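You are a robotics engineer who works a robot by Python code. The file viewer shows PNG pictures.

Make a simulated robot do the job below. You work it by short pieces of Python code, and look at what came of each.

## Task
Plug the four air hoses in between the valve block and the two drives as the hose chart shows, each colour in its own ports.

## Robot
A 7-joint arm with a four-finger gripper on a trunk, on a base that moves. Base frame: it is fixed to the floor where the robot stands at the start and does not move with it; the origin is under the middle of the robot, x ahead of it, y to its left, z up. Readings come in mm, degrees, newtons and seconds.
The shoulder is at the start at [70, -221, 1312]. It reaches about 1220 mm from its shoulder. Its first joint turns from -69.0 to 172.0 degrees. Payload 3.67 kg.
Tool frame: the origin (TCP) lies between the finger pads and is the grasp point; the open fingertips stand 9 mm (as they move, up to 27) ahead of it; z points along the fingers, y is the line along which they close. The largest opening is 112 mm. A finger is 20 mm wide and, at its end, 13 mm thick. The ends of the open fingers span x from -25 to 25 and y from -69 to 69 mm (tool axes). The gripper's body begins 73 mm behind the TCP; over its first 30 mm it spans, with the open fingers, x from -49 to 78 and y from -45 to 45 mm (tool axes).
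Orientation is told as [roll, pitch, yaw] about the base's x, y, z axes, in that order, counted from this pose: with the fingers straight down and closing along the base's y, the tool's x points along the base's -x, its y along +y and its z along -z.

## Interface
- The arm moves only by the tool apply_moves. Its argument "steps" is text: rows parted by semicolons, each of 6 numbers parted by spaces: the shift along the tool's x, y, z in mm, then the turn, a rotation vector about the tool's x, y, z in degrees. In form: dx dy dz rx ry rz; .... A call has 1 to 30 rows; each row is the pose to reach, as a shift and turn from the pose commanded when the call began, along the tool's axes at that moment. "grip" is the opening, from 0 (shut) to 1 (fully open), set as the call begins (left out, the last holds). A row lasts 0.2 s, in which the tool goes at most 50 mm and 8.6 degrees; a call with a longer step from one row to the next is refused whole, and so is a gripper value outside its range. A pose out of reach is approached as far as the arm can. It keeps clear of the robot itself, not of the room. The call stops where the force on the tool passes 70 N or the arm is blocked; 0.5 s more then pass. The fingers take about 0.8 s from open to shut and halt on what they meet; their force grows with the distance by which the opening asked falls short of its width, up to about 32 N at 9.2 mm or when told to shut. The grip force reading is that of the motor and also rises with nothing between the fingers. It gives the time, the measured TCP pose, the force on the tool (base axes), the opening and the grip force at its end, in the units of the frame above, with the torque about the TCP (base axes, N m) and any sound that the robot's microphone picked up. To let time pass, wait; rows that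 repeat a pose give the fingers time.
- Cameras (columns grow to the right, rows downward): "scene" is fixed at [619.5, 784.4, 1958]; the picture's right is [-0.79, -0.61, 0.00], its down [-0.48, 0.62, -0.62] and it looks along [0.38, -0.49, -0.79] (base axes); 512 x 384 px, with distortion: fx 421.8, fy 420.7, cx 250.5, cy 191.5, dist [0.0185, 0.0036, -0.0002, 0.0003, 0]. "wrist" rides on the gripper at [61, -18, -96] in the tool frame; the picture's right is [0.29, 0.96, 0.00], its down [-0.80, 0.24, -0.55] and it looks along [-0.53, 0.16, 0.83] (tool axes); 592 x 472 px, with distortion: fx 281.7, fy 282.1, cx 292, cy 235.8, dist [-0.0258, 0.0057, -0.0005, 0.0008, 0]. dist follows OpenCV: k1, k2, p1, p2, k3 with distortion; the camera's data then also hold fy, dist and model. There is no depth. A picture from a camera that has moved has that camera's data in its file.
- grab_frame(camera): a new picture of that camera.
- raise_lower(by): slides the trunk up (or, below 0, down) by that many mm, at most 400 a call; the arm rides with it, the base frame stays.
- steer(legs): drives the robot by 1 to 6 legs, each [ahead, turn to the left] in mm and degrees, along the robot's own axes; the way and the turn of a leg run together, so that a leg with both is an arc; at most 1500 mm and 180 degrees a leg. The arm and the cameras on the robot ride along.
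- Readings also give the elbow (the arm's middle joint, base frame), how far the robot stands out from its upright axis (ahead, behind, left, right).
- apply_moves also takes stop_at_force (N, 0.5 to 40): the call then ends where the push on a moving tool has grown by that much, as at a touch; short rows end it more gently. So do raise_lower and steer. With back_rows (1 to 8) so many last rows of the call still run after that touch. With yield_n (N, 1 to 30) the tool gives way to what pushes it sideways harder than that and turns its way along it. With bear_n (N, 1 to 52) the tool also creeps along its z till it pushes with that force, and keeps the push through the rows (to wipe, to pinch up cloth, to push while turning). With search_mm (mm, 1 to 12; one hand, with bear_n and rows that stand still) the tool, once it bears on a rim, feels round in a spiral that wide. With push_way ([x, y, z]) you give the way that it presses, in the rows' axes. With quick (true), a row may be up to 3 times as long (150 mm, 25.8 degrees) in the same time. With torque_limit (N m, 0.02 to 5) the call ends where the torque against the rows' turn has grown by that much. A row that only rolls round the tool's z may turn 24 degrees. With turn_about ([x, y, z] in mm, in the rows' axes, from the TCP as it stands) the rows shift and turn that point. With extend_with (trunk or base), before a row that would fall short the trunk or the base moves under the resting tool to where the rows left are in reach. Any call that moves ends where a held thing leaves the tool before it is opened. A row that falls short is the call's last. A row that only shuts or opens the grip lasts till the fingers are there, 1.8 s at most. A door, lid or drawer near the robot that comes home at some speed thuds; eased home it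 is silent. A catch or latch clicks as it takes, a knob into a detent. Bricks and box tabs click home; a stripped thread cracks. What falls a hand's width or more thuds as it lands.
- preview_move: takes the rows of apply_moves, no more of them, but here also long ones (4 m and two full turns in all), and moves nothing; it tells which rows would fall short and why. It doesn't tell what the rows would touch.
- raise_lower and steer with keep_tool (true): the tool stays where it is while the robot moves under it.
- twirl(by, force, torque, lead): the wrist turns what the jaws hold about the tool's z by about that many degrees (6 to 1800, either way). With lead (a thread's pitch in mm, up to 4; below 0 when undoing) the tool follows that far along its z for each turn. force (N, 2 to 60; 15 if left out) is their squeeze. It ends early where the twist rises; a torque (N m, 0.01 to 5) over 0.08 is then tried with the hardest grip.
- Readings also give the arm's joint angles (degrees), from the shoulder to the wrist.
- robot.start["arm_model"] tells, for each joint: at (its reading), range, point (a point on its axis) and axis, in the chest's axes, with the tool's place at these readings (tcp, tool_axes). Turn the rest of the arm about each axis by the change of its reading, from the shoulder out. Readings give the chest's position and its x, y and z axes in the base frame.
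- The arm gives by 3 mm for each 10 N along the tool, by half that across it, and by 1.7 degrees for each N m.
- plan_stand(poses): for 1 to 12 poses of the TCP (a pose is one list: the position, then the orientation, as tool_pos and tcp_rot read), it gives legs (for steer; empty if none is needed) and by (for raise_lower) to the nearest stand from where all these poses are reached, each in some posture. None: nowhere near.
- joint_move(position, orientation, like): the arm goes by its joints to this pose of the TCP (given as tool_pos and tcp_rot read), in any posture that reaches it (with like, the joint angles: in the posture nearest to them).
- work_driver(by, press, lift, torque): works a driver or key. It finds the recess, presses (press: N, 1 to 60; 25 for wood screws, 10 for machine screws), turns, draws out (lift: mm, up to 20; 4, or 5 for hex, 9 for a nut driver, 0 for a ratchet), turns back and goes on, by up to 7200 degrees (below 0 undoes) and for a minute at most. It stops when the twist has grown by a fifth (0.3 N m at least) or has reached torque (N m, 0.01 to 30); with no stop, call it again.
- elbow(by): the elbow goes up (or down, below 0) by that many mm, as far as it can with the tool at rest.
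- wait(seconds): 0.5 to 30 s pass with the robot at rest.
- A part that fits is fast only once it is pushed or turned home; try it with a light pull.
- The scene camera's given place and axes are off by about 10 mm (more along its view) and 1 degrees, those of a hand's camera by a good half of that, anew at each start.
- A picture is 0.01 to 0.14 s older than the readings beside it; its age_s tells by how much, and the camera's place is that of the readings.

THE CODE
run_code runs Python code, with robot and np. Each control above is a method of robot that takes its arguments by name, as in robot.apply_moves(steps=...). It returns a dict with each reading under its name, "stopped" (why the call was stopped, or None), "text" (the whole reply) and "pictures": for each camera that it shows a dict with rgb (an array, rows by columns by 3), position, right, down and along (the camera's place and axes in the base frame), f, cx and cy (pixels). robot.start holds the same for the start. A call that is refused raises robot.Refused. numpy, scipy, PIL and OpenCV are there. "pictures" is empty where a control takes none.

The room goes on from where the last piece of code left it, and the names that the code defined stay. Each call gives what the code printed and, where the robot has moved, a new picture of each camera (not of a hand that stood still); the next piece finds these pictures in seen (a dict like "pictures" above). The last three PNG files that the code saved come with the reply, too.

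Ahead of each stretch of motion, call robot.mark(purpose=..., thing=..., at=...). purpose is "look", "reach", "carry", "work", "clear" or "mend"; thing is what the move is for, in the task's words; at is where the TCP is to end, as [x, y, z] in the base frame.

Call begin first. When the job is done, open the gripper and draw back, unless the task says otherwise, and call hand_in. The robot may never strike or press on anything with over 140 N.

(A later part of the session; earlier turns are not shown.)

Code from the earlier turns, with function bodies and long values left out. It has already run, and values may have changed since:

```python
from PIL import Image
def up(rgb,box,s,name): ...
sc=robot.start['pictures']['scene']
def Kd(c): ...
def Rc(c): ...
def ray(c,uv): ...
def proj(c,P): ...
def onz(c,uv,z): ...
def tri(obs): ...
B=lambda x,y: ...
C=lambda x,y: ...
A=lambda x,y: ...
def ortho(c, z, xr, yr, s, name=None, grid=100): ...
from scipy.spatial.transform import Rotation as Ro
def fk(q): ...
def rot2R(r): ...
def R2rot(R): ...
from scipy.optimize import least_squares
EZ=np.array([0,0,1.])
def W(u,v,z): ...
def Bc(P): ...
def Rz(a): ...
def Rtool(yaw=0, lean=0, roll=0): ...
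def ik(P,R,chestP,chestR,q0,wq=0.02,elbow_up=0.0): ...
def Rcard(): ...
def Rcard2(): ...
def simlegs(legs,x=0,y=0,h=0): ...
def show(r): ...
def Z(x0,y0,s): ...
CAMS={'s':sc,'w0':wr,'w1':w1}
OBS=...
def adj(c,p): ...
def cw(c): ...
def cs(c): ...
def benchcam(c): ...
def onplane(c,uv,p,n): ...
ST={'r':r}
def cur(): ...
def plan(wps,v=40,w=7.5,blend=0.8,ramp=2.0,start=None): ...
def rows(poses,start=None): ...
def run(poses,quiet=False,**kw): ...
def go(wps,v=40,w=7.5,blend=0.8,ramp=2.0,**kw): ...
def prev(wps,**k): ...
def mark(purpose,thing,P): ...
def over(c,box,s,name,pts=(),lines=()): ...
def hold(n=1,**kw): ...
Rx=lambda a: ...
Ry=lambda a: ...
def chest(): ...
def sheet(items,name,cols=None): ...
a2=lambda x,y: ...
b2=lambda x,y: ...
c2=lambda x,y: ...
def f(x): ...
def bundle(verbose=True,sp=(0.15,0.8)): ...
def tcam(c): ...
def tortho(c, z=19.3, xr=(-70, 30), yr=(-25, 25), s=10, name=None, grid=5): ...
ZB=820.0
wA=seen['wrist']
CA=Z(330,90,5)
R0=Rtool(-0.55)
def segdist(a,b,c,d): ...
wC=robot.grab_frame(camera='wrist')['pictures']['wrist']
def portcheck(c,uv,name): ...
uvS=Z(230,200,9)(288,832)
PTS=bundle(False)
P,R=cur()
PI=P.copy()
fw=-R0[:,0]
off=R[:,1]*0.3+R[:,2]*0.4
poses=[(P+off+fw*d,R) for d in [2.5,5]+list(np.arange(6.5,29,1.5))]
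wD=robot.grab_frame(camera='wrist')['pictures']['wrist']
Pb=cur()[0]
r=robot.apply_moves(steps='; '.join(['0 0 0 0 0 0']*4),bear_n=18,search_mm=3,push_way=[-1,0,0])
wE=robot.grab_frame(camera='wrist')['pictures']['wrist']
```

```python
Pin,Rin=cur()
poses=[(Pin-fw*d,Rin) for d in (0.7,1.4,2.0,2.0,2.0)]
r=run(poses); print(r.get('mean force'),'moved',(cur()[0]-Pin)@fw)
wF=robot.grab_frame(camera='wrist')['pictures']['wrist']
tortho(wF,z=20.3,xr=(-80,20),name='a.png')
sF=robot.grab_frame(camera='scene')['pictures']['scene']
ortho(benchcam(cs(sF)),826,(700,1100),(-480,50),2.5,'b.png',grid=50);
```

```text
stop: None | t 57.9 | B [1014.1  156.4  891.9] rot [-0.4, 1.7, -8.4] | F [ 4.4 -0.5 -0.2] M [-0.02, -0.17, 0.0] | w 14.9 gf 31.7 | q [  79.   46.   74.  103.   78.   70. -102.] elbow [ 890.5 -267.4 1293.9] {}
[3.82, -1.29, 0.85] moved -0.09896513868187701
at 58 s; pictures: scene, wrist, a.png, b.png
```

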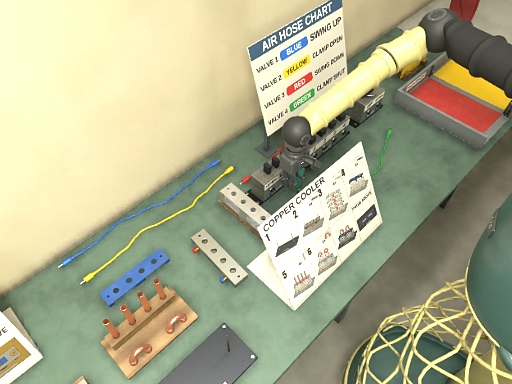

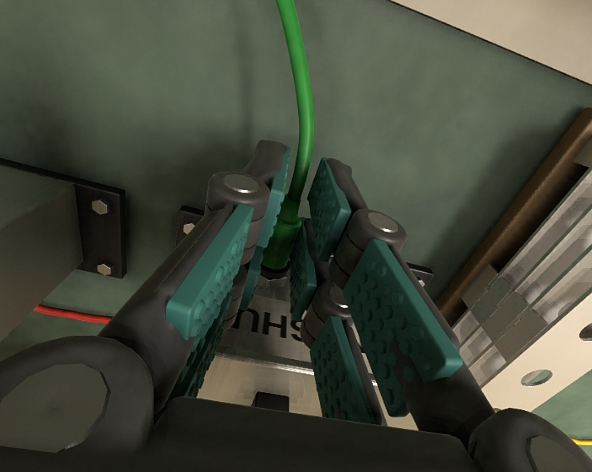

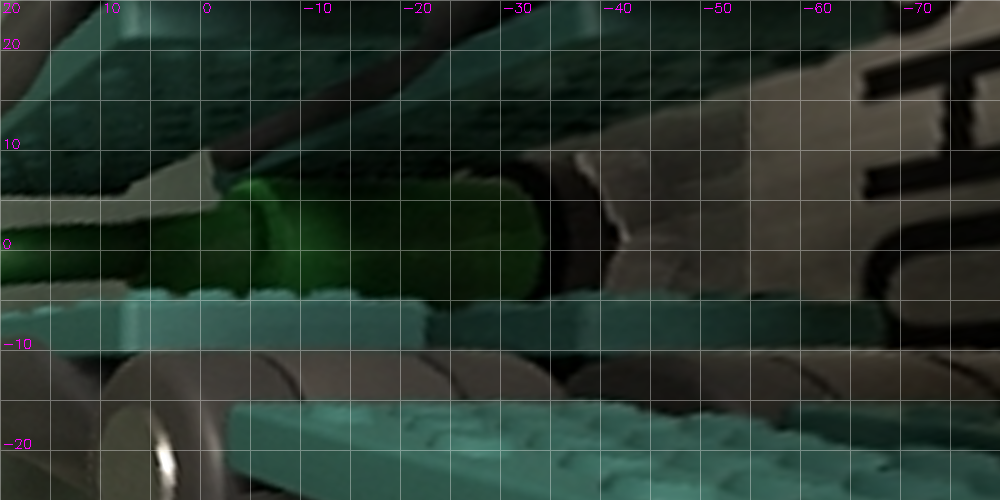

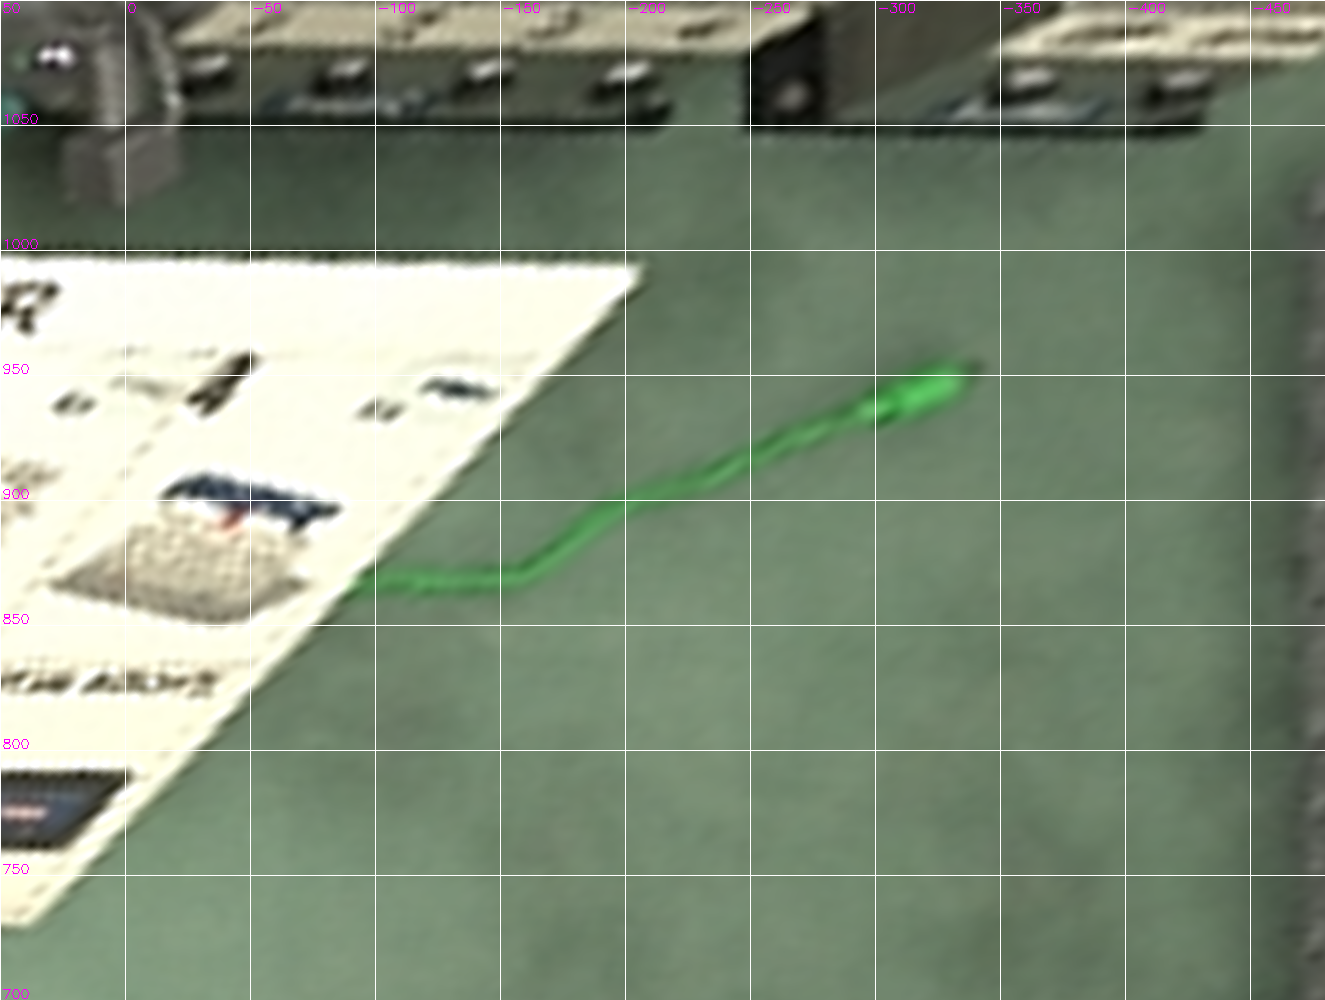

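```python
mark('clear','green hose, first plug',Pin+EZ*35)
r=run([(Pin-fw*1.0,Rin)]*2,grip=0.3,quiet=True)
Rp=Rtool(-68)
mark('reach','green hose, second plug',W(938.5,-307,848))
r=go([(W(1010,157,928),R0),(W(1000,10,940),R0),(W(955,-250,925),Rp),(W(938.5,-307,880),Rp)],v=38,blend=0.5)
wG=robot.grab_frame(camera='wrist')['pictures']['wrist']
def pickview(c,name='a.png'):
    P,R=cur(); z=(P[2]-(ZB+7.4)); print('plug z in tool',z)
    return tortho(c,z=z,xr=(-70,40),yr=(-30,30),name=name)
pickview(wG);
```

```text
stop: None | t 63.6 | B [ 940.3 -304.4  878.9] rot [0.1, 0.1, -75.5] | F [0.2 0.1 0.4] M [0.01, 0.03, -0.01] | w 33.4 gf 0.0 | q [ 82.  91.  65. 110.  77.  59. -72.] elbow [ 603.6 -534.5 1357.6] {}
plug z in tool 51.5
at 64 s; pictures: scene, wrist, a.png
```

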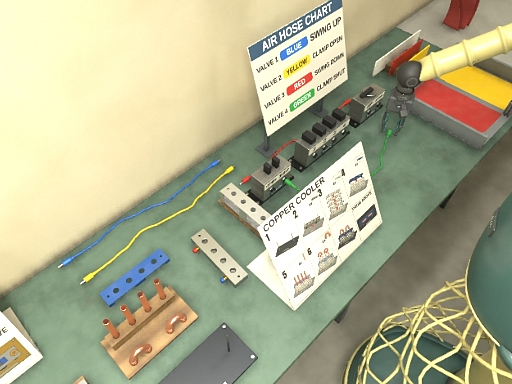

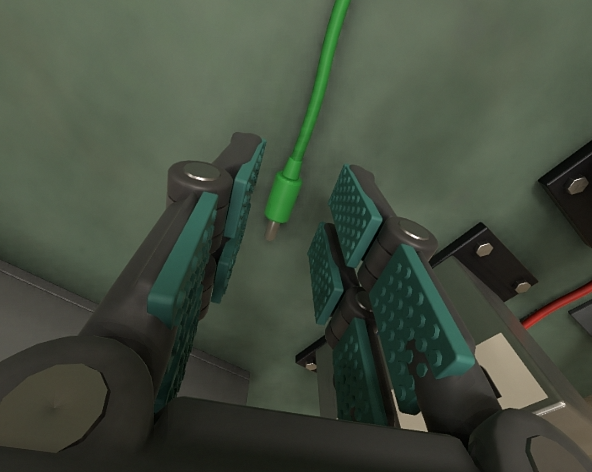

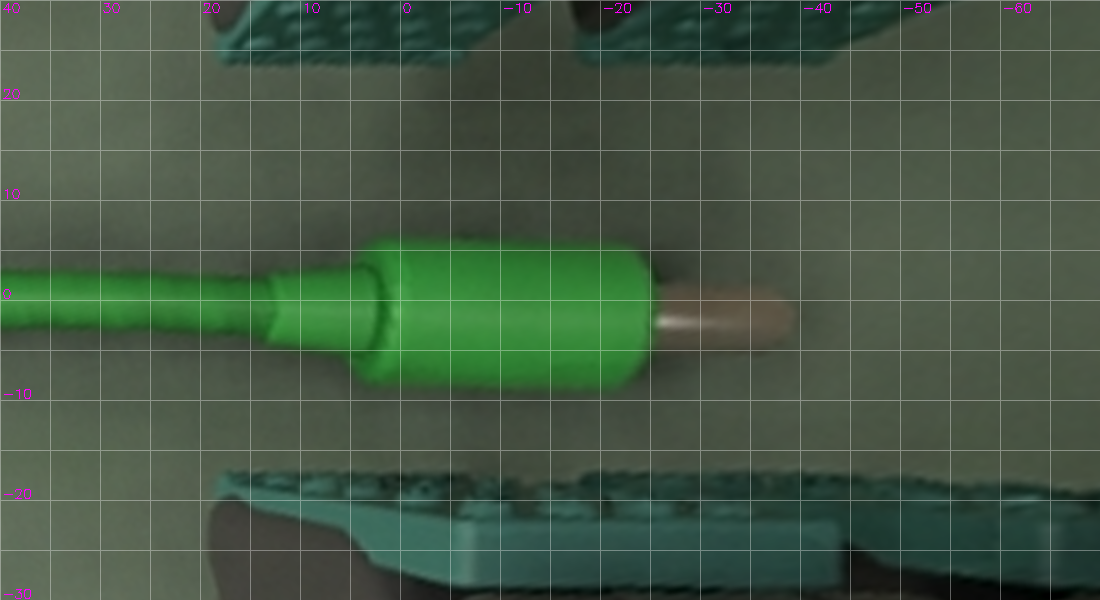

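```python
def descend_close(dx,dy,dyaw=0,zt=847.6,lean=0):
    P,R=cur()
    R2=Rz(dyaw)@R
    G=P+R[:,0]*dx+R[:,1]*dy; G[2]=zt
    M=G.copy(); M[2]=zt+14
    r=go([(M,R2),(G,R2)],v=11,blend=0.4,ramp=1.5); z1=r['tool_pos'][2]
    r=hold(1,grip=0.0); z2=r['tool_pos'][2]
    ST['zp']=(z1+z2)/2-(ZB+7.4); print('plug z in tool',ST['zp'])
    c=robot.grab_frame(camera='wrist')['pictures']['wrist']; tortho(c,z=20.3,xr=(-80,20),name='a.png'); return c
wH=descend_close(6.3,-1.5,-0.7)
```

```text
stop: None | t 65.2 | B [ 937.  -300.7  848.5] rot [0.1, 0.1, -75.9] | F [ 0.2 -0.1  0. ] M [0.01, 0.02, -0.01] | w 33.4 gf 0.0 | q [ 80.  88.  63. 109.  76.  55. -70.] elbow [ 619.7 -526.7 1354.7] {}
stop: None | t 66.0 | B [ 936.7 -300.6  848. ] rot [0.1, 0.1, -75.9] | F [0.4 0.1 0.3] M [0.02, -0.03, -0.06] | w 14.7 gf 31.6 | q [ 80.  88.  63. 108.  76.  55. -70.] elbow [ 619.7 -526.7 1354.7] {}
plug z in tool 20.850000000000023
at 66 s; pictures: scene, wrist, a.png
```

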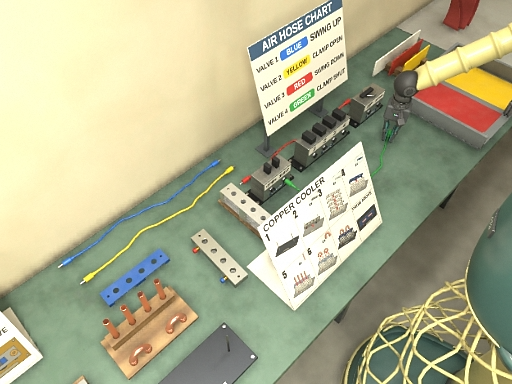

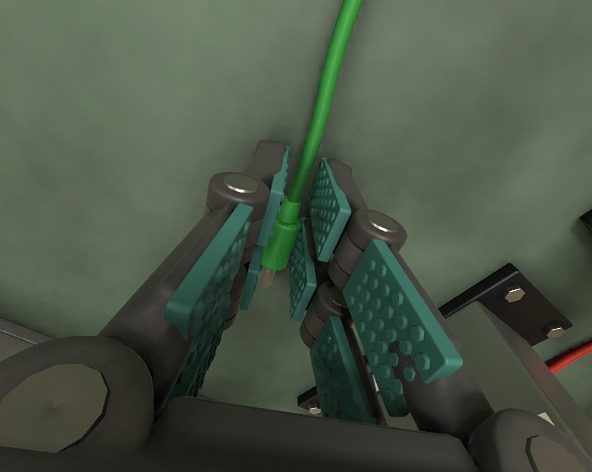

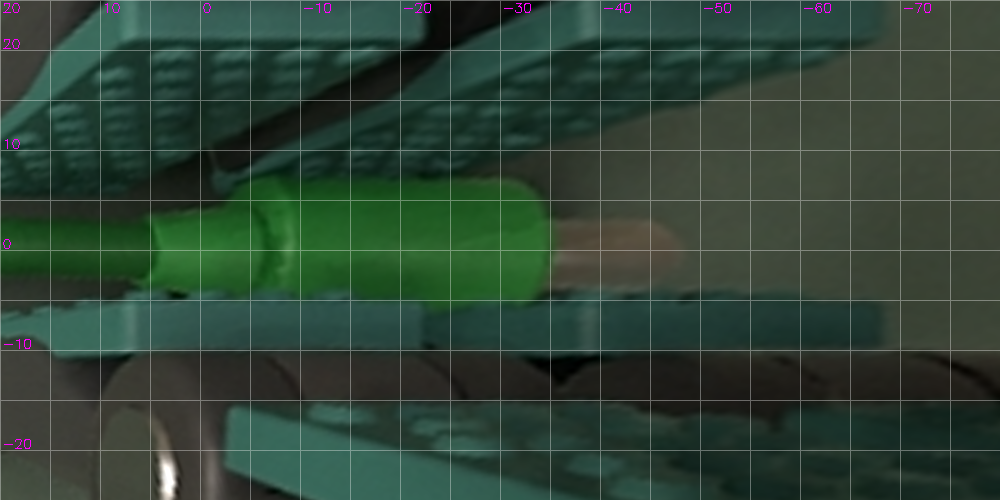

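```python
P,R=cur()
V=Bc(PTS['V4'])
mark('carry','green hose, second plug to VALVE 4',W(1011,V[1],890))
r=go([(P+W(0,8,32),R),(W(955,-215,895),Rtool(-15)),(W(988,V[1],890.3),R0)],v=30,blend=0.6)
wI=robot.grab_frame(camera='wrist')['pictures']['wrist']; CAMS['wI']=wI
tortho(wI,z=20.3,xr=(-80,20),name='a.png');
```

```text
stop: None | t 69.0 | B [ 988.2 -159.   889.4] rot [0.0, 0.0, -8.6] | F [ 0.4 -0.9  0. ] M [0.01, -0.03, -0.04] | w 14.7 gf 31.6 | q [  79.   77.   71.  110.   76.   63. -125.] elbow [ 712.  -481.2 1336.1] {}
at 69 s; pictures: scene, wrist, a.png
```

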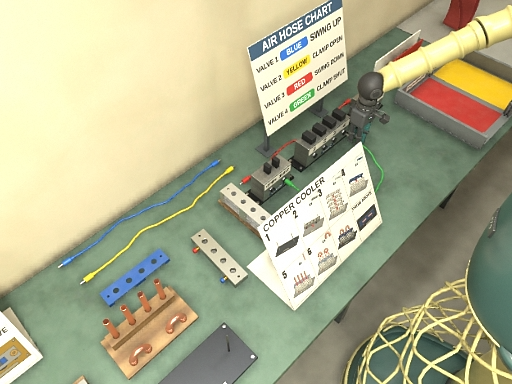

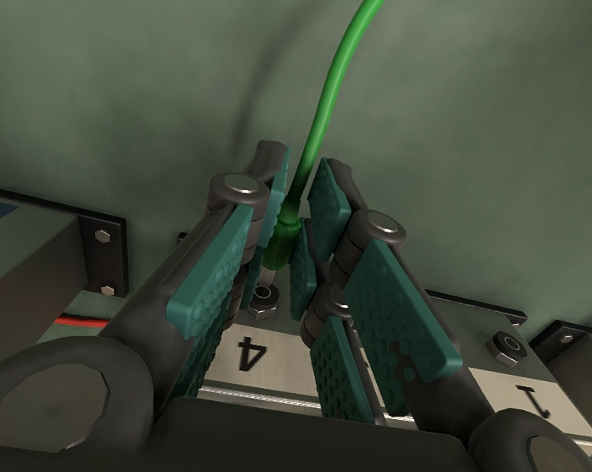

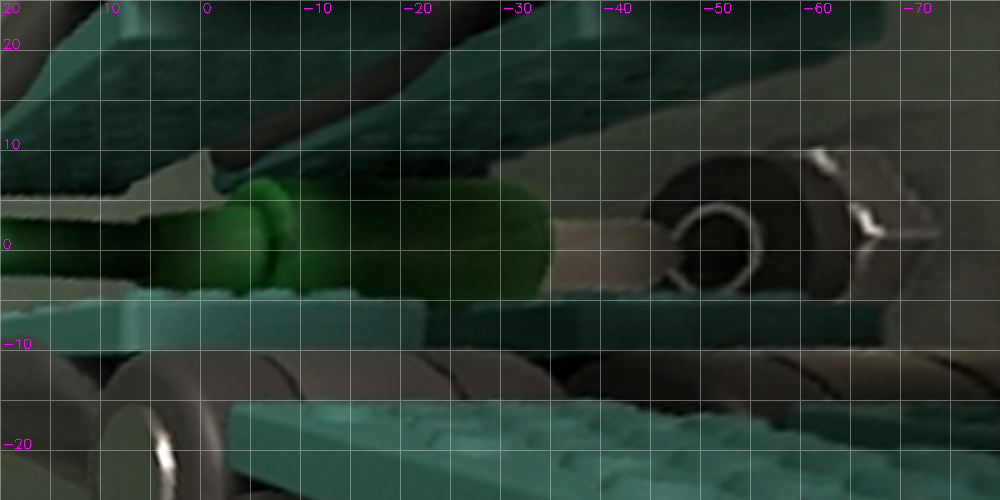

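```python
def insert(dy,dz,adv,thing,bear=18):
    P,R=cur(); fw=-R[:,0]; fw[2]=0; fw/=np.linalg.norm(fw)
    mark('work',thing,P+fw*(adv+18))
    T=P+R[:,1]*dy+R[:,2]*dz+fw*adv
    run([((P+T)/2+R[:,1]*dy/2+R[:,2]*dz/2,R),(T,R)],quiet=True)
    Pb=cur()[0]
    r=robot.apply_moves(steps='; '.join(['0 0 0 0 0 0']*4),bear_n=bear,search_mm=3,push_way=[-1,0,0]); ST['r']=r; show(r)
    print('since touch',r.get('the tool went since the first touch'),'moved in tool',R.T@(cur()[0]-Pb))
    c=robot.grab_frame(camera='wrist')['pictures']['wrist']; tortho(c,z=20.3,xr=(-80,20),name='a.png'); return r
def pull(d=2.4):
    Pin,Rin=cur(); fw=-R0[:,0]
    r=run([(Pin-fw*x,Rin) for x in (d/3,2*d/3,d,d,d)]); print('pull',Bc(r.get('mean force')),'moved',(cur()[0]-Pin)@fw)
    c=robot.grab_frame(camera='wrist')['pictures']['wrist']; tortho(c,z=20.3,xr=(-80,20),name='b.png')
r=insert(0.6,0,4,'green hose, second plug into VALVE 4')
if r.get('heard')=='snap': pull()
```

```text
stop: stopped in row 4: it sank and bears again, or is held from two sides; the commanded pose is now the measured one | t 74.4 | B [1010.6 -159.4  892. ] rot [0.4, 3.4, -8.2] | F [-3.8 -1.4  1.2] M [-0.03, 0.0, -0.08] | w 14.7 gf 31.9 | q [  80.   75.   71.  106.   82.   65. -130.] elbow [ 730. -467. 1338.] {'heard': 'snap'}
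since touch [12.0, -2.0, 1.7] moved in tool [-18.9   0.5  -2.6]
stop: None | t 75.5 | B [1010.6 -159.4  891.9] rot [0.5, 3.3, -8.3] | F [-0.1 -0.1  1.7] M [-0.03, -0.1, -0.03] | w 14.7 gf 31.5 | q [  80.   75.   71.  106.   82.   65. -130.] elbow [ 728.6 -469.3 1337.7] {}
pull [-0.2 -0.4  1.2] moved 0.0
at 76 s; pictures: scene, wrist, a.png, b.png
```

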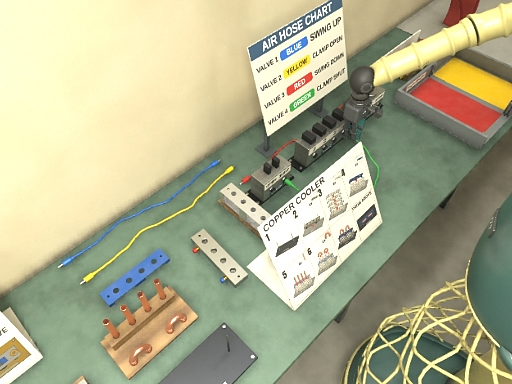

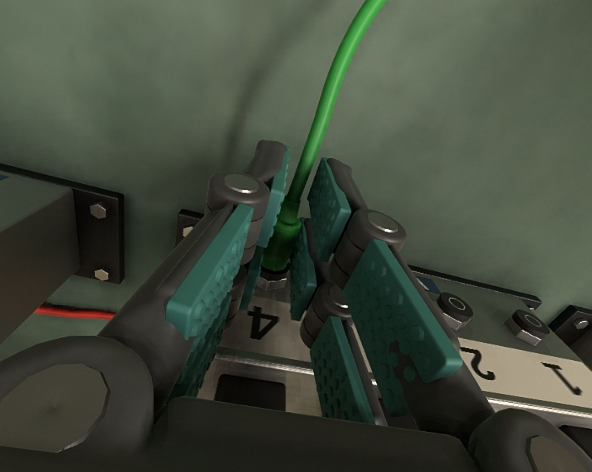

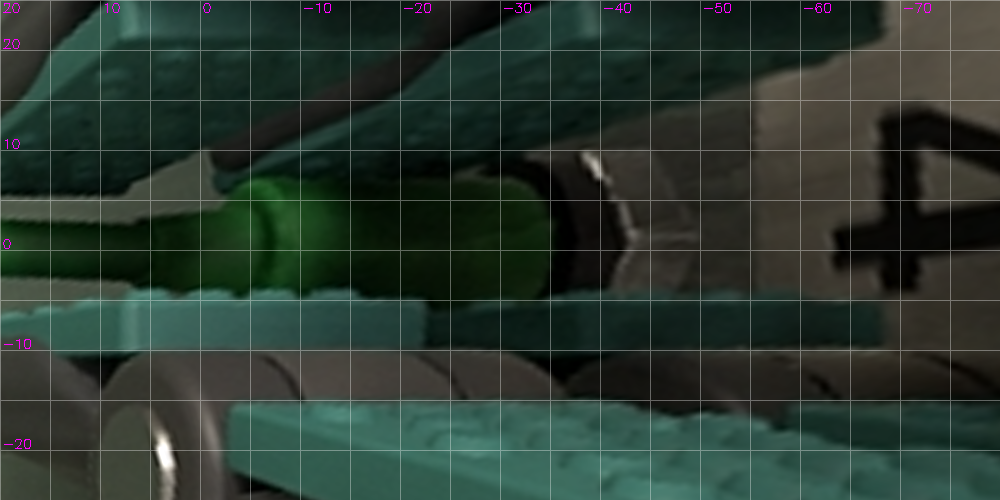

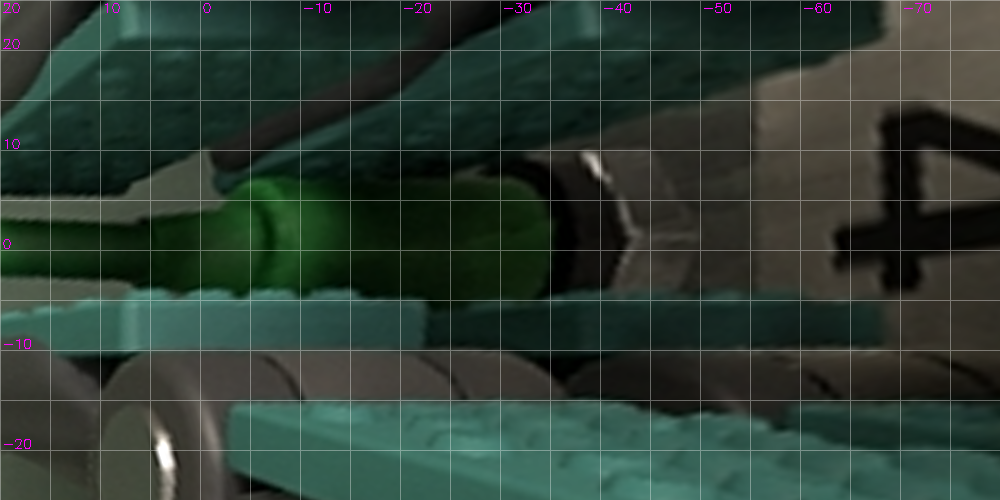

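```python
pull(2.6)
```

```text
stop: None | t 76.6 | B [1010.5 -159.5  891.8] rot [0.6, 3.1, -8.1] | F [ 6.9  1.7 -0.7] M [0.02, -0.17, 0.05] | w 14.7 gf 32.0 | q [  80.   75.   71.  106.   82.   64. -130.] elbow [ 729.3 -469.7 1336.3] {}
pull [ 6.3  0.9 -1.6] moved -0.08461587648286832
at 77 s; pictures: scene, wrist, b.png
```

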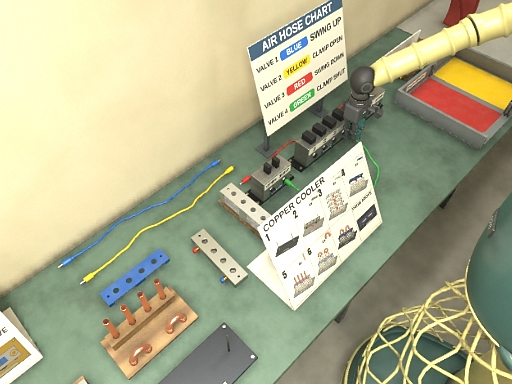

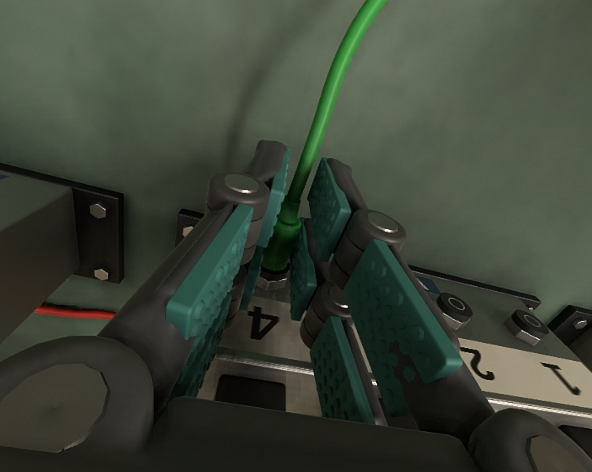

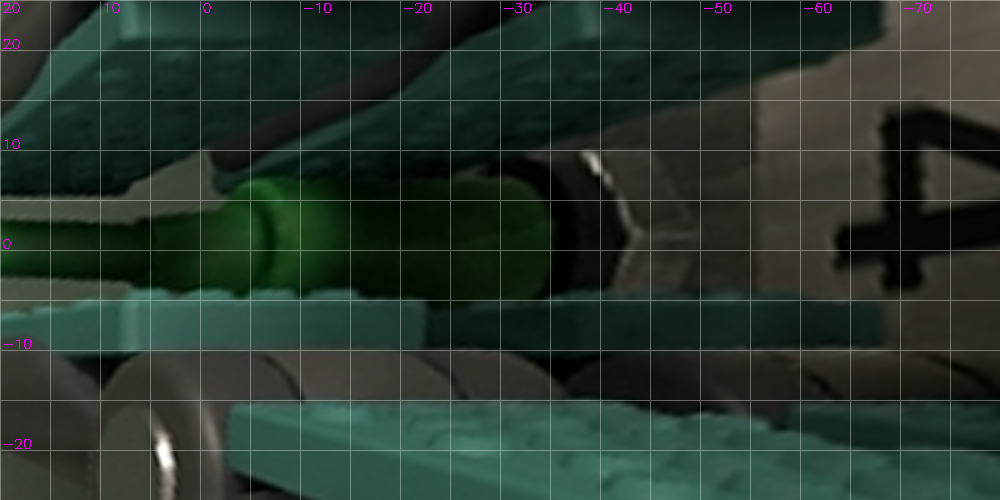

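```python
CH_BL,CH_TL,CH_BR=W(1154,129,983),W(1246,129,1267),W(1147,-288,982)
def clear(pp):
    ch=min(segdist(pp[3],pp[5],CH_BL,CH_TL),segdist(pp[3],pp[5],CH_BL,CH_BR))
    ca=min(segdist(pp[3],pp[5],W(884,37,1083),W(884,457,1083)),segdist(pp[1],pp[3],W(884,37,1083),W(884,457,1083)))
    return round(ch),round(ca)
def simik(poses,every=3,q=None):
    cP,cR=chest(); q=np.array(ST['r']['joint angles']) if q is None else q
    for i,(p,R) in enumerate(poses):
        q,e,pp=ik(p,R,cP,cR,q)
        if i%every==0 or i==len(poses)-1: print(Bc(p).round(),q.round(),round(e,1),Bc(pp[3]).round(),clear(pp))
    return q
Rm=Rtool(-90.5)
wpsY=[(W(1005,-159,960),R0),(W(1025,0,1030),Rtool(-25)),(W(1070,240,1030),Rtool(-75)),(W(1225,252,975),Rm),(W(1237,252,882),Rm)]
prev(wpsY); simik(plan(wpsY))
for nm,uv in dict(ytip=CA(699,675),yfront=CA(730,673),yrear=CA(772,672),rrear=CA(757,570)).items(): print(nm,Bc(onz(cw(wA),uv,828)))
S=cs(sc)
for nm,p in dict(yR=(688,509),bR=(645,491),rL=(738,539)).items(): print(nm,Bc(onz(S,A(*p),828)))
print('wall',Bc(onz(cw(wA),CA(1000,797),820)),Bc(onz(S,A(640,458),820)))
```

```text
22 rows: every row is in reach
[1010. -159.  901.] [  81.   76.   71.  107.   81.   65. -129.] 0.0 [ 725. -473. 1341.] (191, 244)
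[1011. -115.  978.] [  85.   76.   74.  113.   81.   72. -117.] 0.0 [ 728. -472. 1356.] (258, 230)
[1024.  -12. 1022.] [ 88.  67.  77. 114.  83.  76. -91.] 0.0 [ 794. -418. 1361.] (248, 218)
[1042.   92. 1030.] [ 87.  55.  79. 109.  84.  78. -64.] 0.0 [ 859. -340. 1357.] (193, 226)
[1062.  195. 1030.] [ 87.  44.  80. 102.  85.  79. -39.] 0.0 [ 909. -250. 1349.] (182, 238)
[1133.  245. 1008.] [ 85.  36.  81.  87.  86.  78. -30.] 0.0 [ 932. -180. 1332.] (139, 247)
[1222.  252.  954.] [ 81.  29.  82.  68.  87.  75. -33.] 0.0 [ 940. -118. 1300.] (74, 232)
[1237.  252.  882.] [ 77.  25.  81.  60.  87.  71. -36.] 0.0 [ 936.  -89. 1261.] (57, 192)
ytip [1237.4  203.9  828. ]
yfront [1237.   222.1  828. ]
yrear [1237.7  247.3  828. ]
rrear [1168.2  216.6  828. ]
yR [1238.2  234.4  828. ]
bR [1295.   251.3  828. ]
rL [1164.3  224.8  828. ]
wall [1346.5  432.8  820. ] [1344.4  215.5  820. ]
at 77 s; pictures: scene, wrist
```

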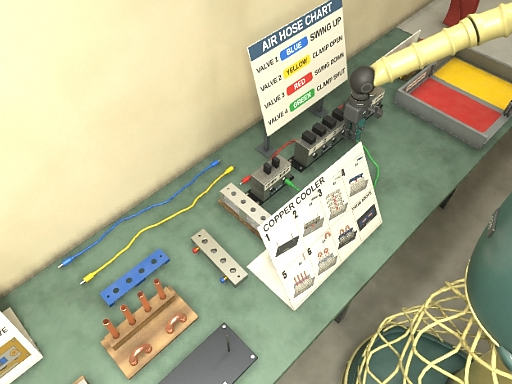

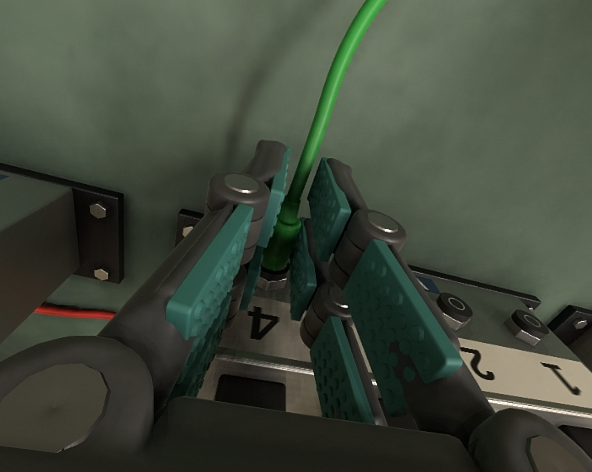

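```python
def swivel(q,zel):
    cP,cR=chest(); T,p=fk(q)
    def f(x):
        T2,p2=fk(x); return np.r_[T2[:3,3]-T[:3,3],300*Ro.from_matrix(T2[:3,:3]@T[:3,:3].T).as_rotvec(),(cR@p2[3]+cP)[2]-zel]
    return least_squares(f,q).x
q=swivel(np.array(ST['r']['joint angles']),1470); print(q.round())
q=simik(plan(wpsY+[(W(1237,250,848),Rm)]),q=q)
wpsL=[(W(1237,270,1000),Rm),(W(1200,290,1300),Rtool(-85)),(W(1150,260,1530),Rtool(-60,15)),(W(1060,60,1560),Rtool(-20,20)),(W(1000,-200,1520),Rtool(0,15))]
simik(plan(wpsL,start=(W(1237,250,848),Rm)),q=q);
```

```text
[ 117.   60.   19.  106.   96.   43. -129.]
[1010. -159.  901.] [ 119.   61.   19.  107.   95.   44. -128.] 0.0 [ 797. -402. 1475.] (191, 244)
[1010. -116.  978.] [ 127.   60.   18.  113.   94.   48. -115.] 0.0 [ 786. -400. 1516.] (258, 230)
[1024.  -13. 1022.] [126.  50.  25. 114.  99.  49. -92.] 0.0 [ 833. -326. 1555.] (249, 218)
[1042.   91. 1030.] [122.  38.  30. 109. 106.  47. -68.] 0.0 [ 878. -230. 1571.] (193, 231)
[1062.  193. 1030.] [118.  27.  34. 102. 113.  46. -45.] 0.0 [ 907. -129. 1573.] (182, 245)
[1130.  244. 1009.] [112.  21.  36.  88. 119.  49. -37.] 0.0 [ 928.  -70. 1534.] (151, 286)
[1221.  251.  957.] [102.  18.  38.  69. 124.  53. -40.] 0.0 [ 946.  -32. 1454.] (93, 306)
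[1237.  250.  858.] [ 92.  15.  39.  58. 125.  50. -43.] 0.0 [ 950.   -5. 1370.] (71, 248)
[1237.  250.  848.] [ 91.  15.  39.  57. 125.  50. -44.] 0.0 [ 950.   -3. 1362.] (70, 242)
[1237.  251.  858.] [ 92.  15.  39.  58. 125.  50. -43.] 0.0 [ 950.   -4. 1369.] (72, 248)
[1237.  265.  965.] [101.  16.  39.  65. 126.  55. -41.] 0.0 [ 947.  -18. 1447.] (97, 313)
[1227.  276. 1083.] [110.  18.  41.  70. 127.  60. -41.] 0.0 [ 931.  -35. 1523.] (138, 382)
[1212.  283. 1200.] [118.  19.  43.  73. 129.  67. -42.] 0.0 [ 908.  -51. 1588.] (219, 455)
[1196.  287. 1317.] [125.  19.  45.  73. 131.  75. -46.] 0.0 [ 880.  -58. 1643.] (320, 493)
[1171.  273. 1432.] [132.  18.  47.  72. 129.  85. -56.] 0.0 [ 843.  -59. 1697.] (429, 519)
[1142.  240. 1527.] [139.  19.  48.  75. 125.  92. -70.] 0.0 [ 803.  -84. 1741.] (517, 536)
[1095.  137. 1548.] [148.  33.  49.  92. 117.  89. -87.] 0.0 [ 758. -215. 1747.] (536, 545)
[1053.   28. 1554.] [ 155.   48.   49.  103.  111.   90. -104.] 0.0 [ 710. -341. 1704.] (567, 548)
[1026.  -86. 1538.] [ 160.   62.   47.  108.  108.   95. -119.] 0.0 [ 669. -437. 1625.] (596, 548)
[1002. -190. 1521.] [ 166.   74.   46.  109.  104.  103. -134.] 0.0 [ 636. -498. 1532.] (642, 547)
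[1000. -200. 1520.] [ 167.   76.   46.  109.  104.  104. -135.] 0.0 [ 633. -503. 1524.] (647, 547)
at 77 s; pictures: none, as the robot has not moved
```

```python
Pin,Rin=cur()
mark('clear','green hose, second plug',W(1000,-159,1020))
r=run([(Pin+fw*2.0,Rin)]*2,grip=0.3,quiet=True)
r=go([(W(1006,-159,950),R0),(W(1000,-130,1030),R0)],v=40)
cP,cR=chest(); qa=np.array(r['joint angles'])
Pj,Rj=W(1090,250,1060),Rtool(-80)
qb,e,pp=ik(Pj,Rj,cP,cR,np.array([118,27,34,102,113,46,-45.])); print(qb.round(),Bc(pp[3]))
for t in np.linspace(0,1,9):
    T,p=fk(qa+(qb-qa)*t); pp=p@cR.T+cP
    print(Bc(cR@T[:3,3]+cP).round(),Bc(cR@T[:3,2]*100).round(),clear(pp))
```

```text
stop: None | t 78.7 | B [1002.2 -129.1 1028.9] rot [-0.2, 0.1, -8.2] | F [0.1 0.  0.2] M [0.05, 0.01, -0.02] | w 33.3 gf 0.0 | q [  91.   79.   74.  116.   83.   76. -125.] elbow [ 703.5 -490.  1372.9] {}
[118.  22.  36.  95. 120.  49. -34.] [ 908.1  -80.6 1580.3]
[1001. -129. 1029.] [  -0.   -0. -100.] (307, 263)
[1015.  -65. 1022.] [  -4.    4. -100.] (289, 240)
[1025.   -5. 1019.] [ -7.   7. -99.] (239, 229)
[1033.   50. 1018.] [-10.   8. -99.] (198, 231)
[1041.   99. 1021.] [-11.   8. -99.] (170, 240)
[1049.  143. 1026.] [-11.   7. -99.] (157, 250)
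[1060.  183. 1033.] [ -9.   5. -99.] (160, 260)
[1073.  218. 1045.] [  -6.    2. -100.] (174, 272)
[1090.  250. 1060.] [  -0.    0. -100.] (195, 286)
at 79 s; pictures: scene, wrist
```

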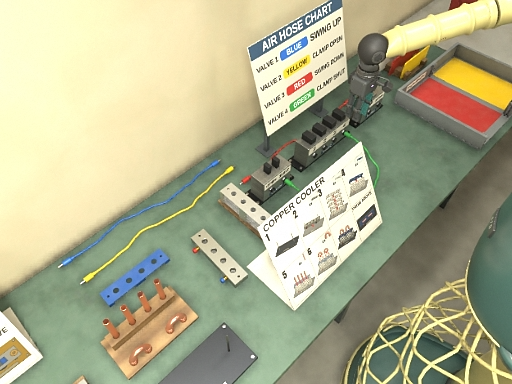

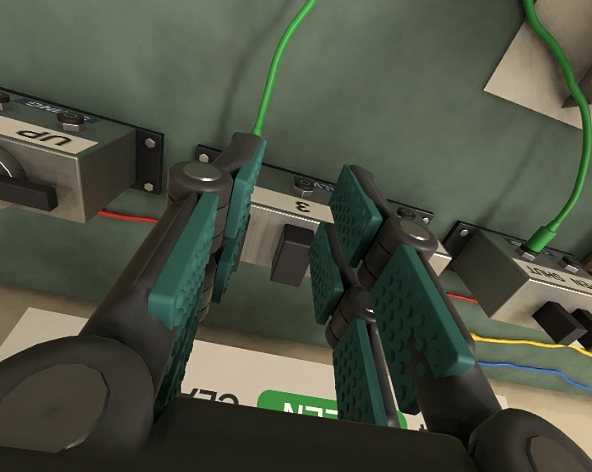

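```python
wJ=seen['wrist']; CAMS['wJ']=wJ
mark('reach','yellow hose, first plug',W(1237,250,848))
r=robot.joint_move(position=[float(a) for a in Pj],orientation=[float(a) for a in R2rot(Rj)],like=[float(a) for a in qb]); ST['r']=r; show(r)
wK=robot.grab_frame(camera='wrist')['pictures']['wrist']; CAMS['wK']=wK
if r['stopped'] is None and r['elbow'][2]>1500:
    r=go([(W(1225,253,975),Rm),(W(1237,252,885),Rm)],v=36)
    wL=robot.grab_frame(camera='wrist')['pictures']['wrist']; CAMS['wL']=wL
    pickview(wL); Image.fromarray(wK['rgb']).resize((1184,944)).save('b.png')
    q=np.array(r['joint angles']); cP,cR=chest(); print(clear(fk(q)[1]@cR.T+cP))
```

```text
stop: None | t 83.3 | B [1090.9  251.3 1060.9] rot [-0.2, 0.1, -87.6] | F [ 0.5 -0.4 -0.1] M [-0.03, -0.01, 0.0] | w 33.3 gf 0.0 | q [118.  22.  36.  95. 120.  49. -34.] elbow [ 909.1  -80.1 1580.7] {}
stop: None | t 85.5 | B [1235.9  251.6  882.7] rot [0.0, 0.0, -98.2] | F [-0.5 -0.3  0.2] M [0.02, 0.0, 0.0] | w 33.3 gf 0.0 | q [ 95.  15.  38.  60. 125.  51. -43.] elbow [ 947.9  -12.2 1390.7] {}
plug z in tool 55.30000000000007
(76, 265)
at 85 s; pictures: scene, wrist, a.png, b.png
```

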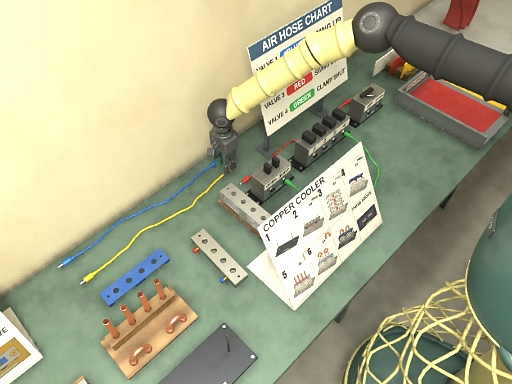

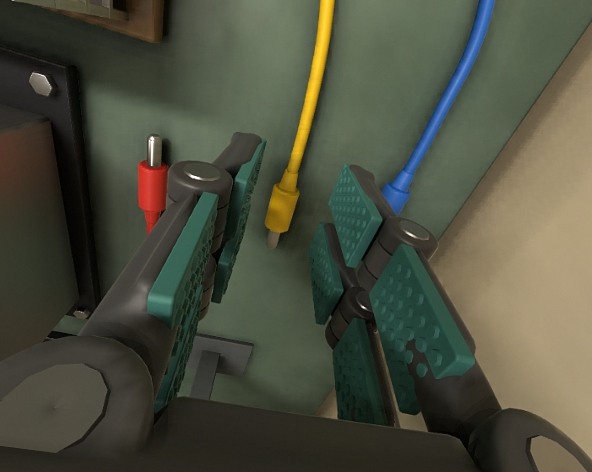

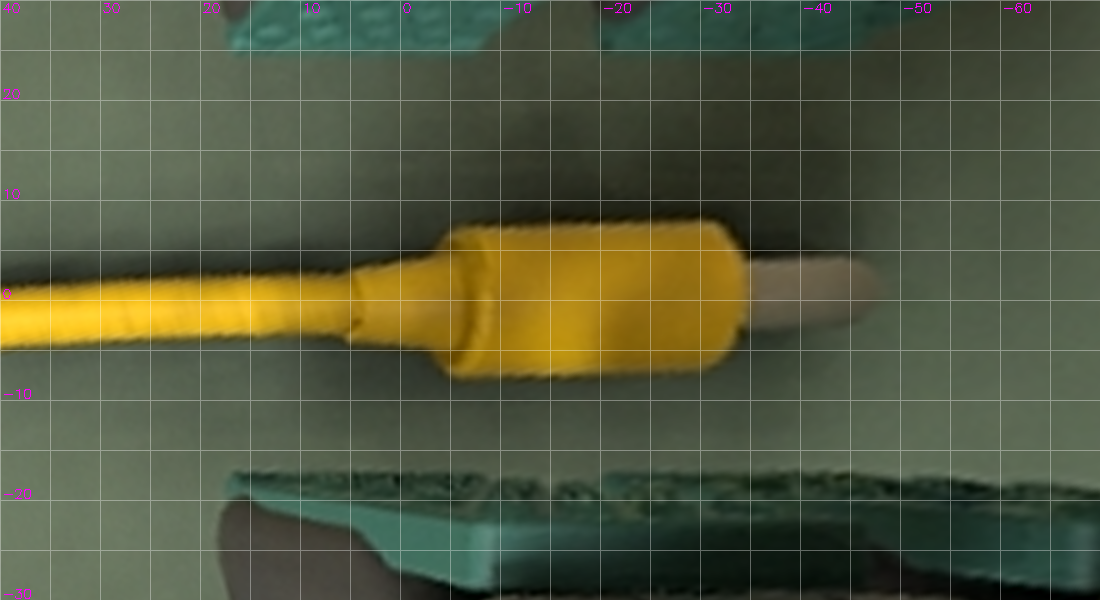

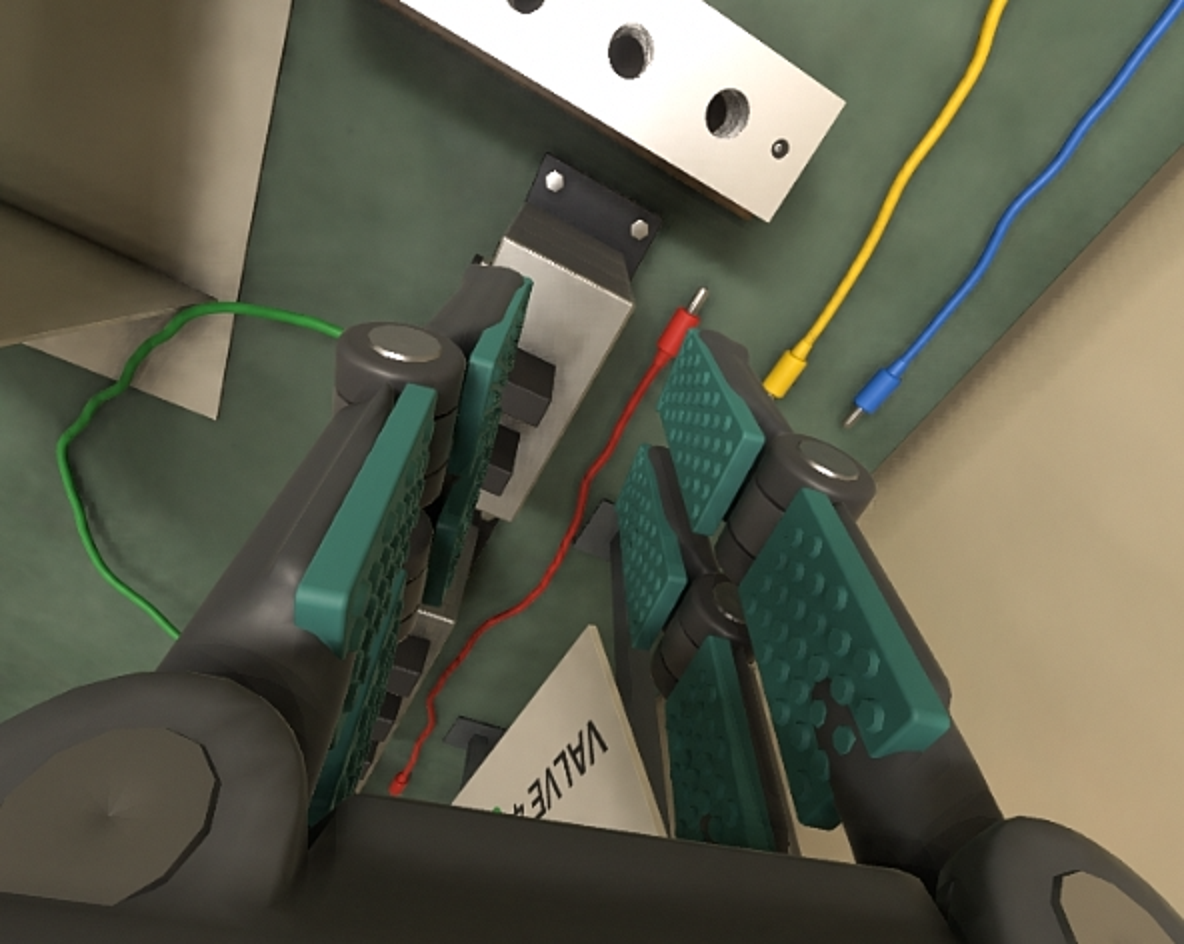

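```python
im=np.concatenate([ortho(benchcam(cw(c)),827.4,(1100,1350),(170,330),4,None,grid=10) for c in (wK,wL)],1); Image.fromarray(im).save('b.png')
wM=descend_close(-3.2,0.2,1.6)
q=np.array(ST['r']['joint angles']); cP,cR=chest(); print(clear(fk(q)[1]@cR.T+cP))
```

```text
stop: None | t 86.8 | B [1236.1  247.5  850.5] rot [0.1, 0.1, -96.9] | F [ 0.3 -0.1 -0.2] M [0.02, 0.04, -0.02] | w 33.3 gf 0.0 | q [ 91.  15.  39.  58. 125.  50. -45.] elbow [ 950.6   -5.7 1362.3] {}
stop: None | t 87.7 | B [1236.4  248.8  851. ] rot [0.1, 0.2, -96.9] | F [ 1.  -1.2  0.7] M [0.0, -0.02, -0.01] | w 15.2 gf 31.7 | q [ 91.  15.  39.  58. 125.  50. -45.] elbow [ 947.8   -3.  1363.4] {}
plug z in tool 23.350000000000023
(70, 243)
at 88 s; pictures: scene, wrist, b.png, a.png
```

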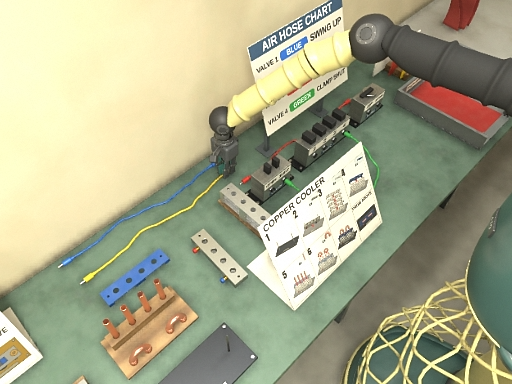

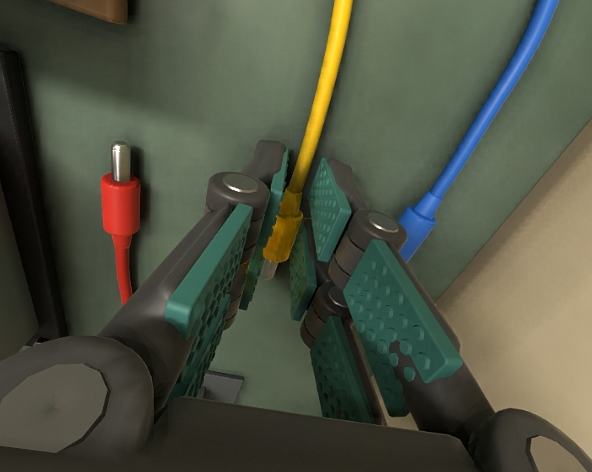

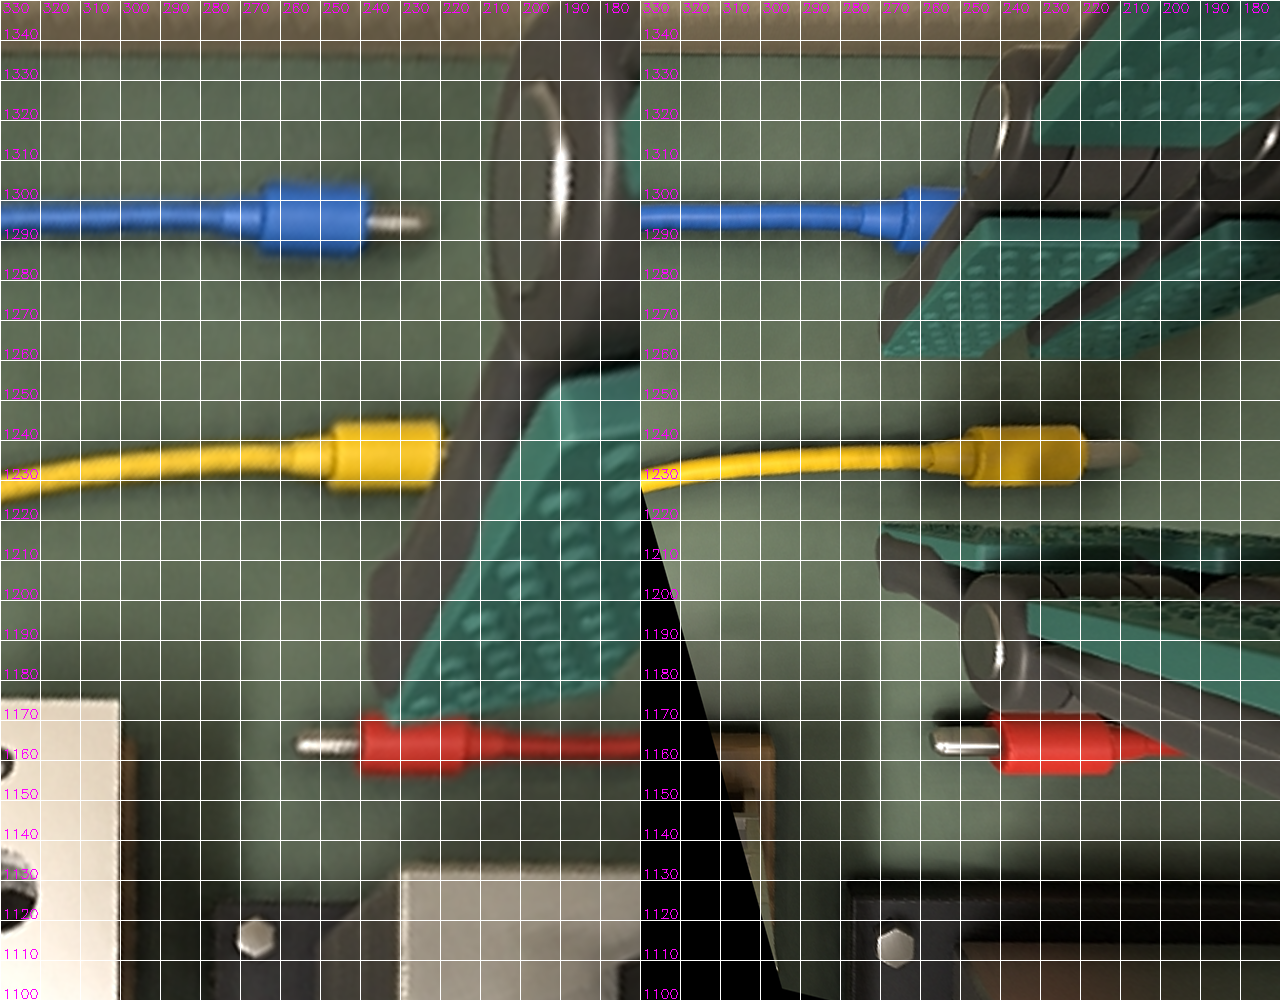

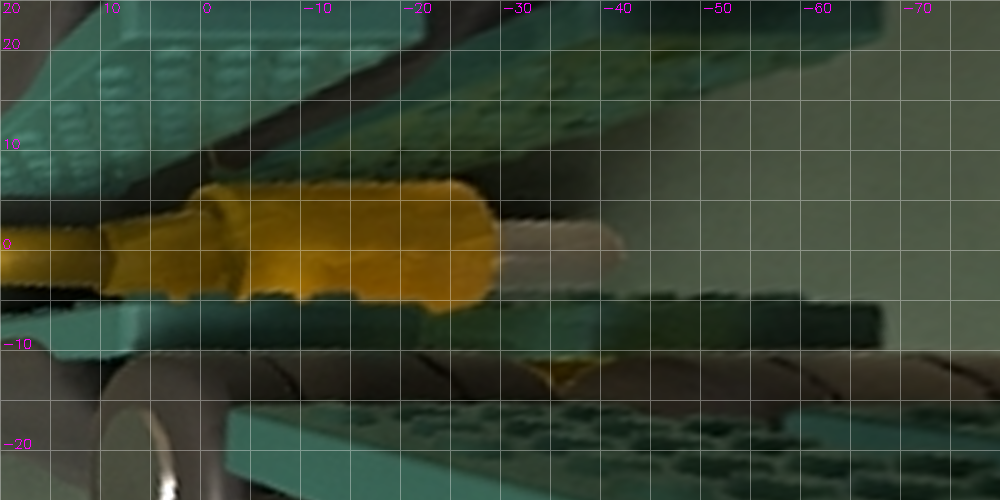

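```python
P,R=cur()
mark('mend','yellow hose, first plug',P-EZ*3)
T=P+R[:,0]*1.8-EZ*3.0
r=run([(P,R),(T,R),(T,R)],grip=0.2); z1=r['tool_pos'][2]
r=hold(1,grip=0.0); ST['zp']=(z1+r['tool_pos'][2])/2-(ZB+7.4); print(ST['zp'])
wM=robot.grab_frame(camera='wrist')['pictures']['wrist']; tortho(wM,z=20.3,xr=(-80,20),name='a.png')
wpsL=[(W(1235,265,1000),Rm),(W(1205,285,1300),Rtool(-85)),(W(1150,270,1530),Rtool(-65,10)),(W(1075,100,1565),Rtool(-25,15)),(W(1020,-230,1500),Rtool(0,10))]
prev(wpsL); simik(plan(wpsL));
```

```text
stop: None | t 88.6 | B [1236.4  249.2  847.2] rot [0.0, 0.1, -96.9] | F [-0.1 -1.1  2.8] M [-0.05, 0.03, 0.0] | w 23.0 gf 0.0 | q [ 91.  15.  39.  57. 125.  50. -45.] elbow [ 948.2   -5.  1359.8] {}
stop: None | t 89.2 | B [1236.4  249.2  847. ] rot [0.0, 0.1, -96.9] | F [-0.3 -0.   1.2] M [0.01, -0.02, -0.02] | w 14.7 gf 31.8 | q [ 91.  15.  39.  57. 125.  50. -45.] elbow [ 948.2   -5.  1359.8] {}
19.700000000000045
34 rows: every row is in reach
[1236.  250.  857.] [ 92.  15.  39.  58. 125.  50. -45.] 0.0 [ 949.   -5. 1369.] (71, 247)
[1235.  261.  963.] [101.  17.  39.  65. 126.  54. -41.] 0.0 [ 946.  -20. 1447.] (95, 311)
[1227.  270. 1080.] [110.  18.  40.  70. 127.  60. -41.] 0.0 [ 931.  -38. 1523.] (133, 380)
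[1215.  278. 1196.] [117.  19.  43.  72. 129.  67. -42.] 0.0 [ 908.  -52. 1586.] (212, 452)
[1201.  283. 1312.] [124.  19.  45.  72. 131.  75. -46.] 0.0 [ 882.  -59. 1639.] (312, 491)
[1175.  277. 1426.] [131.  18.  47.  71. 131.  84. -54.] 0.0 [ 848.  -60. 1690.] (420, 517)
[1146.  256. 1525.] [137.  19.  49.  71. 129.  92. -65.] 0.0 [ 813.  -74. 1732.] (513, 533)
[1106.  170. 1551.] [144.  30.  51.  85. 122.  91. -83.] 0.0 [ 776. -181. 1744.] (535, 544)
[1071.   72. 1558.] [ 150.   42.   51.   96.  117.   91. -100.] 0.0 [ 738. -293. 1718.] (555, 548)
[1051.  -41. 1537.] [ 154.   55.   49.  102.  112.   94. -113.] 0.0 [ 703. -391. 1657.] (565, 548)
[1033. -154. 1515.] [ 159.   68.   47.  105.  108.  100. -128.] 0.0 [ 664. -467. 1576.] (600, 548)
[1020. -230. 1500.] [ 162.   76.   47.  104.  104.  106. -139.] 0.0 [ 640. -502. 1515.] (634, 548)
at 89 s; pictures: scene, wrist, a.png
```

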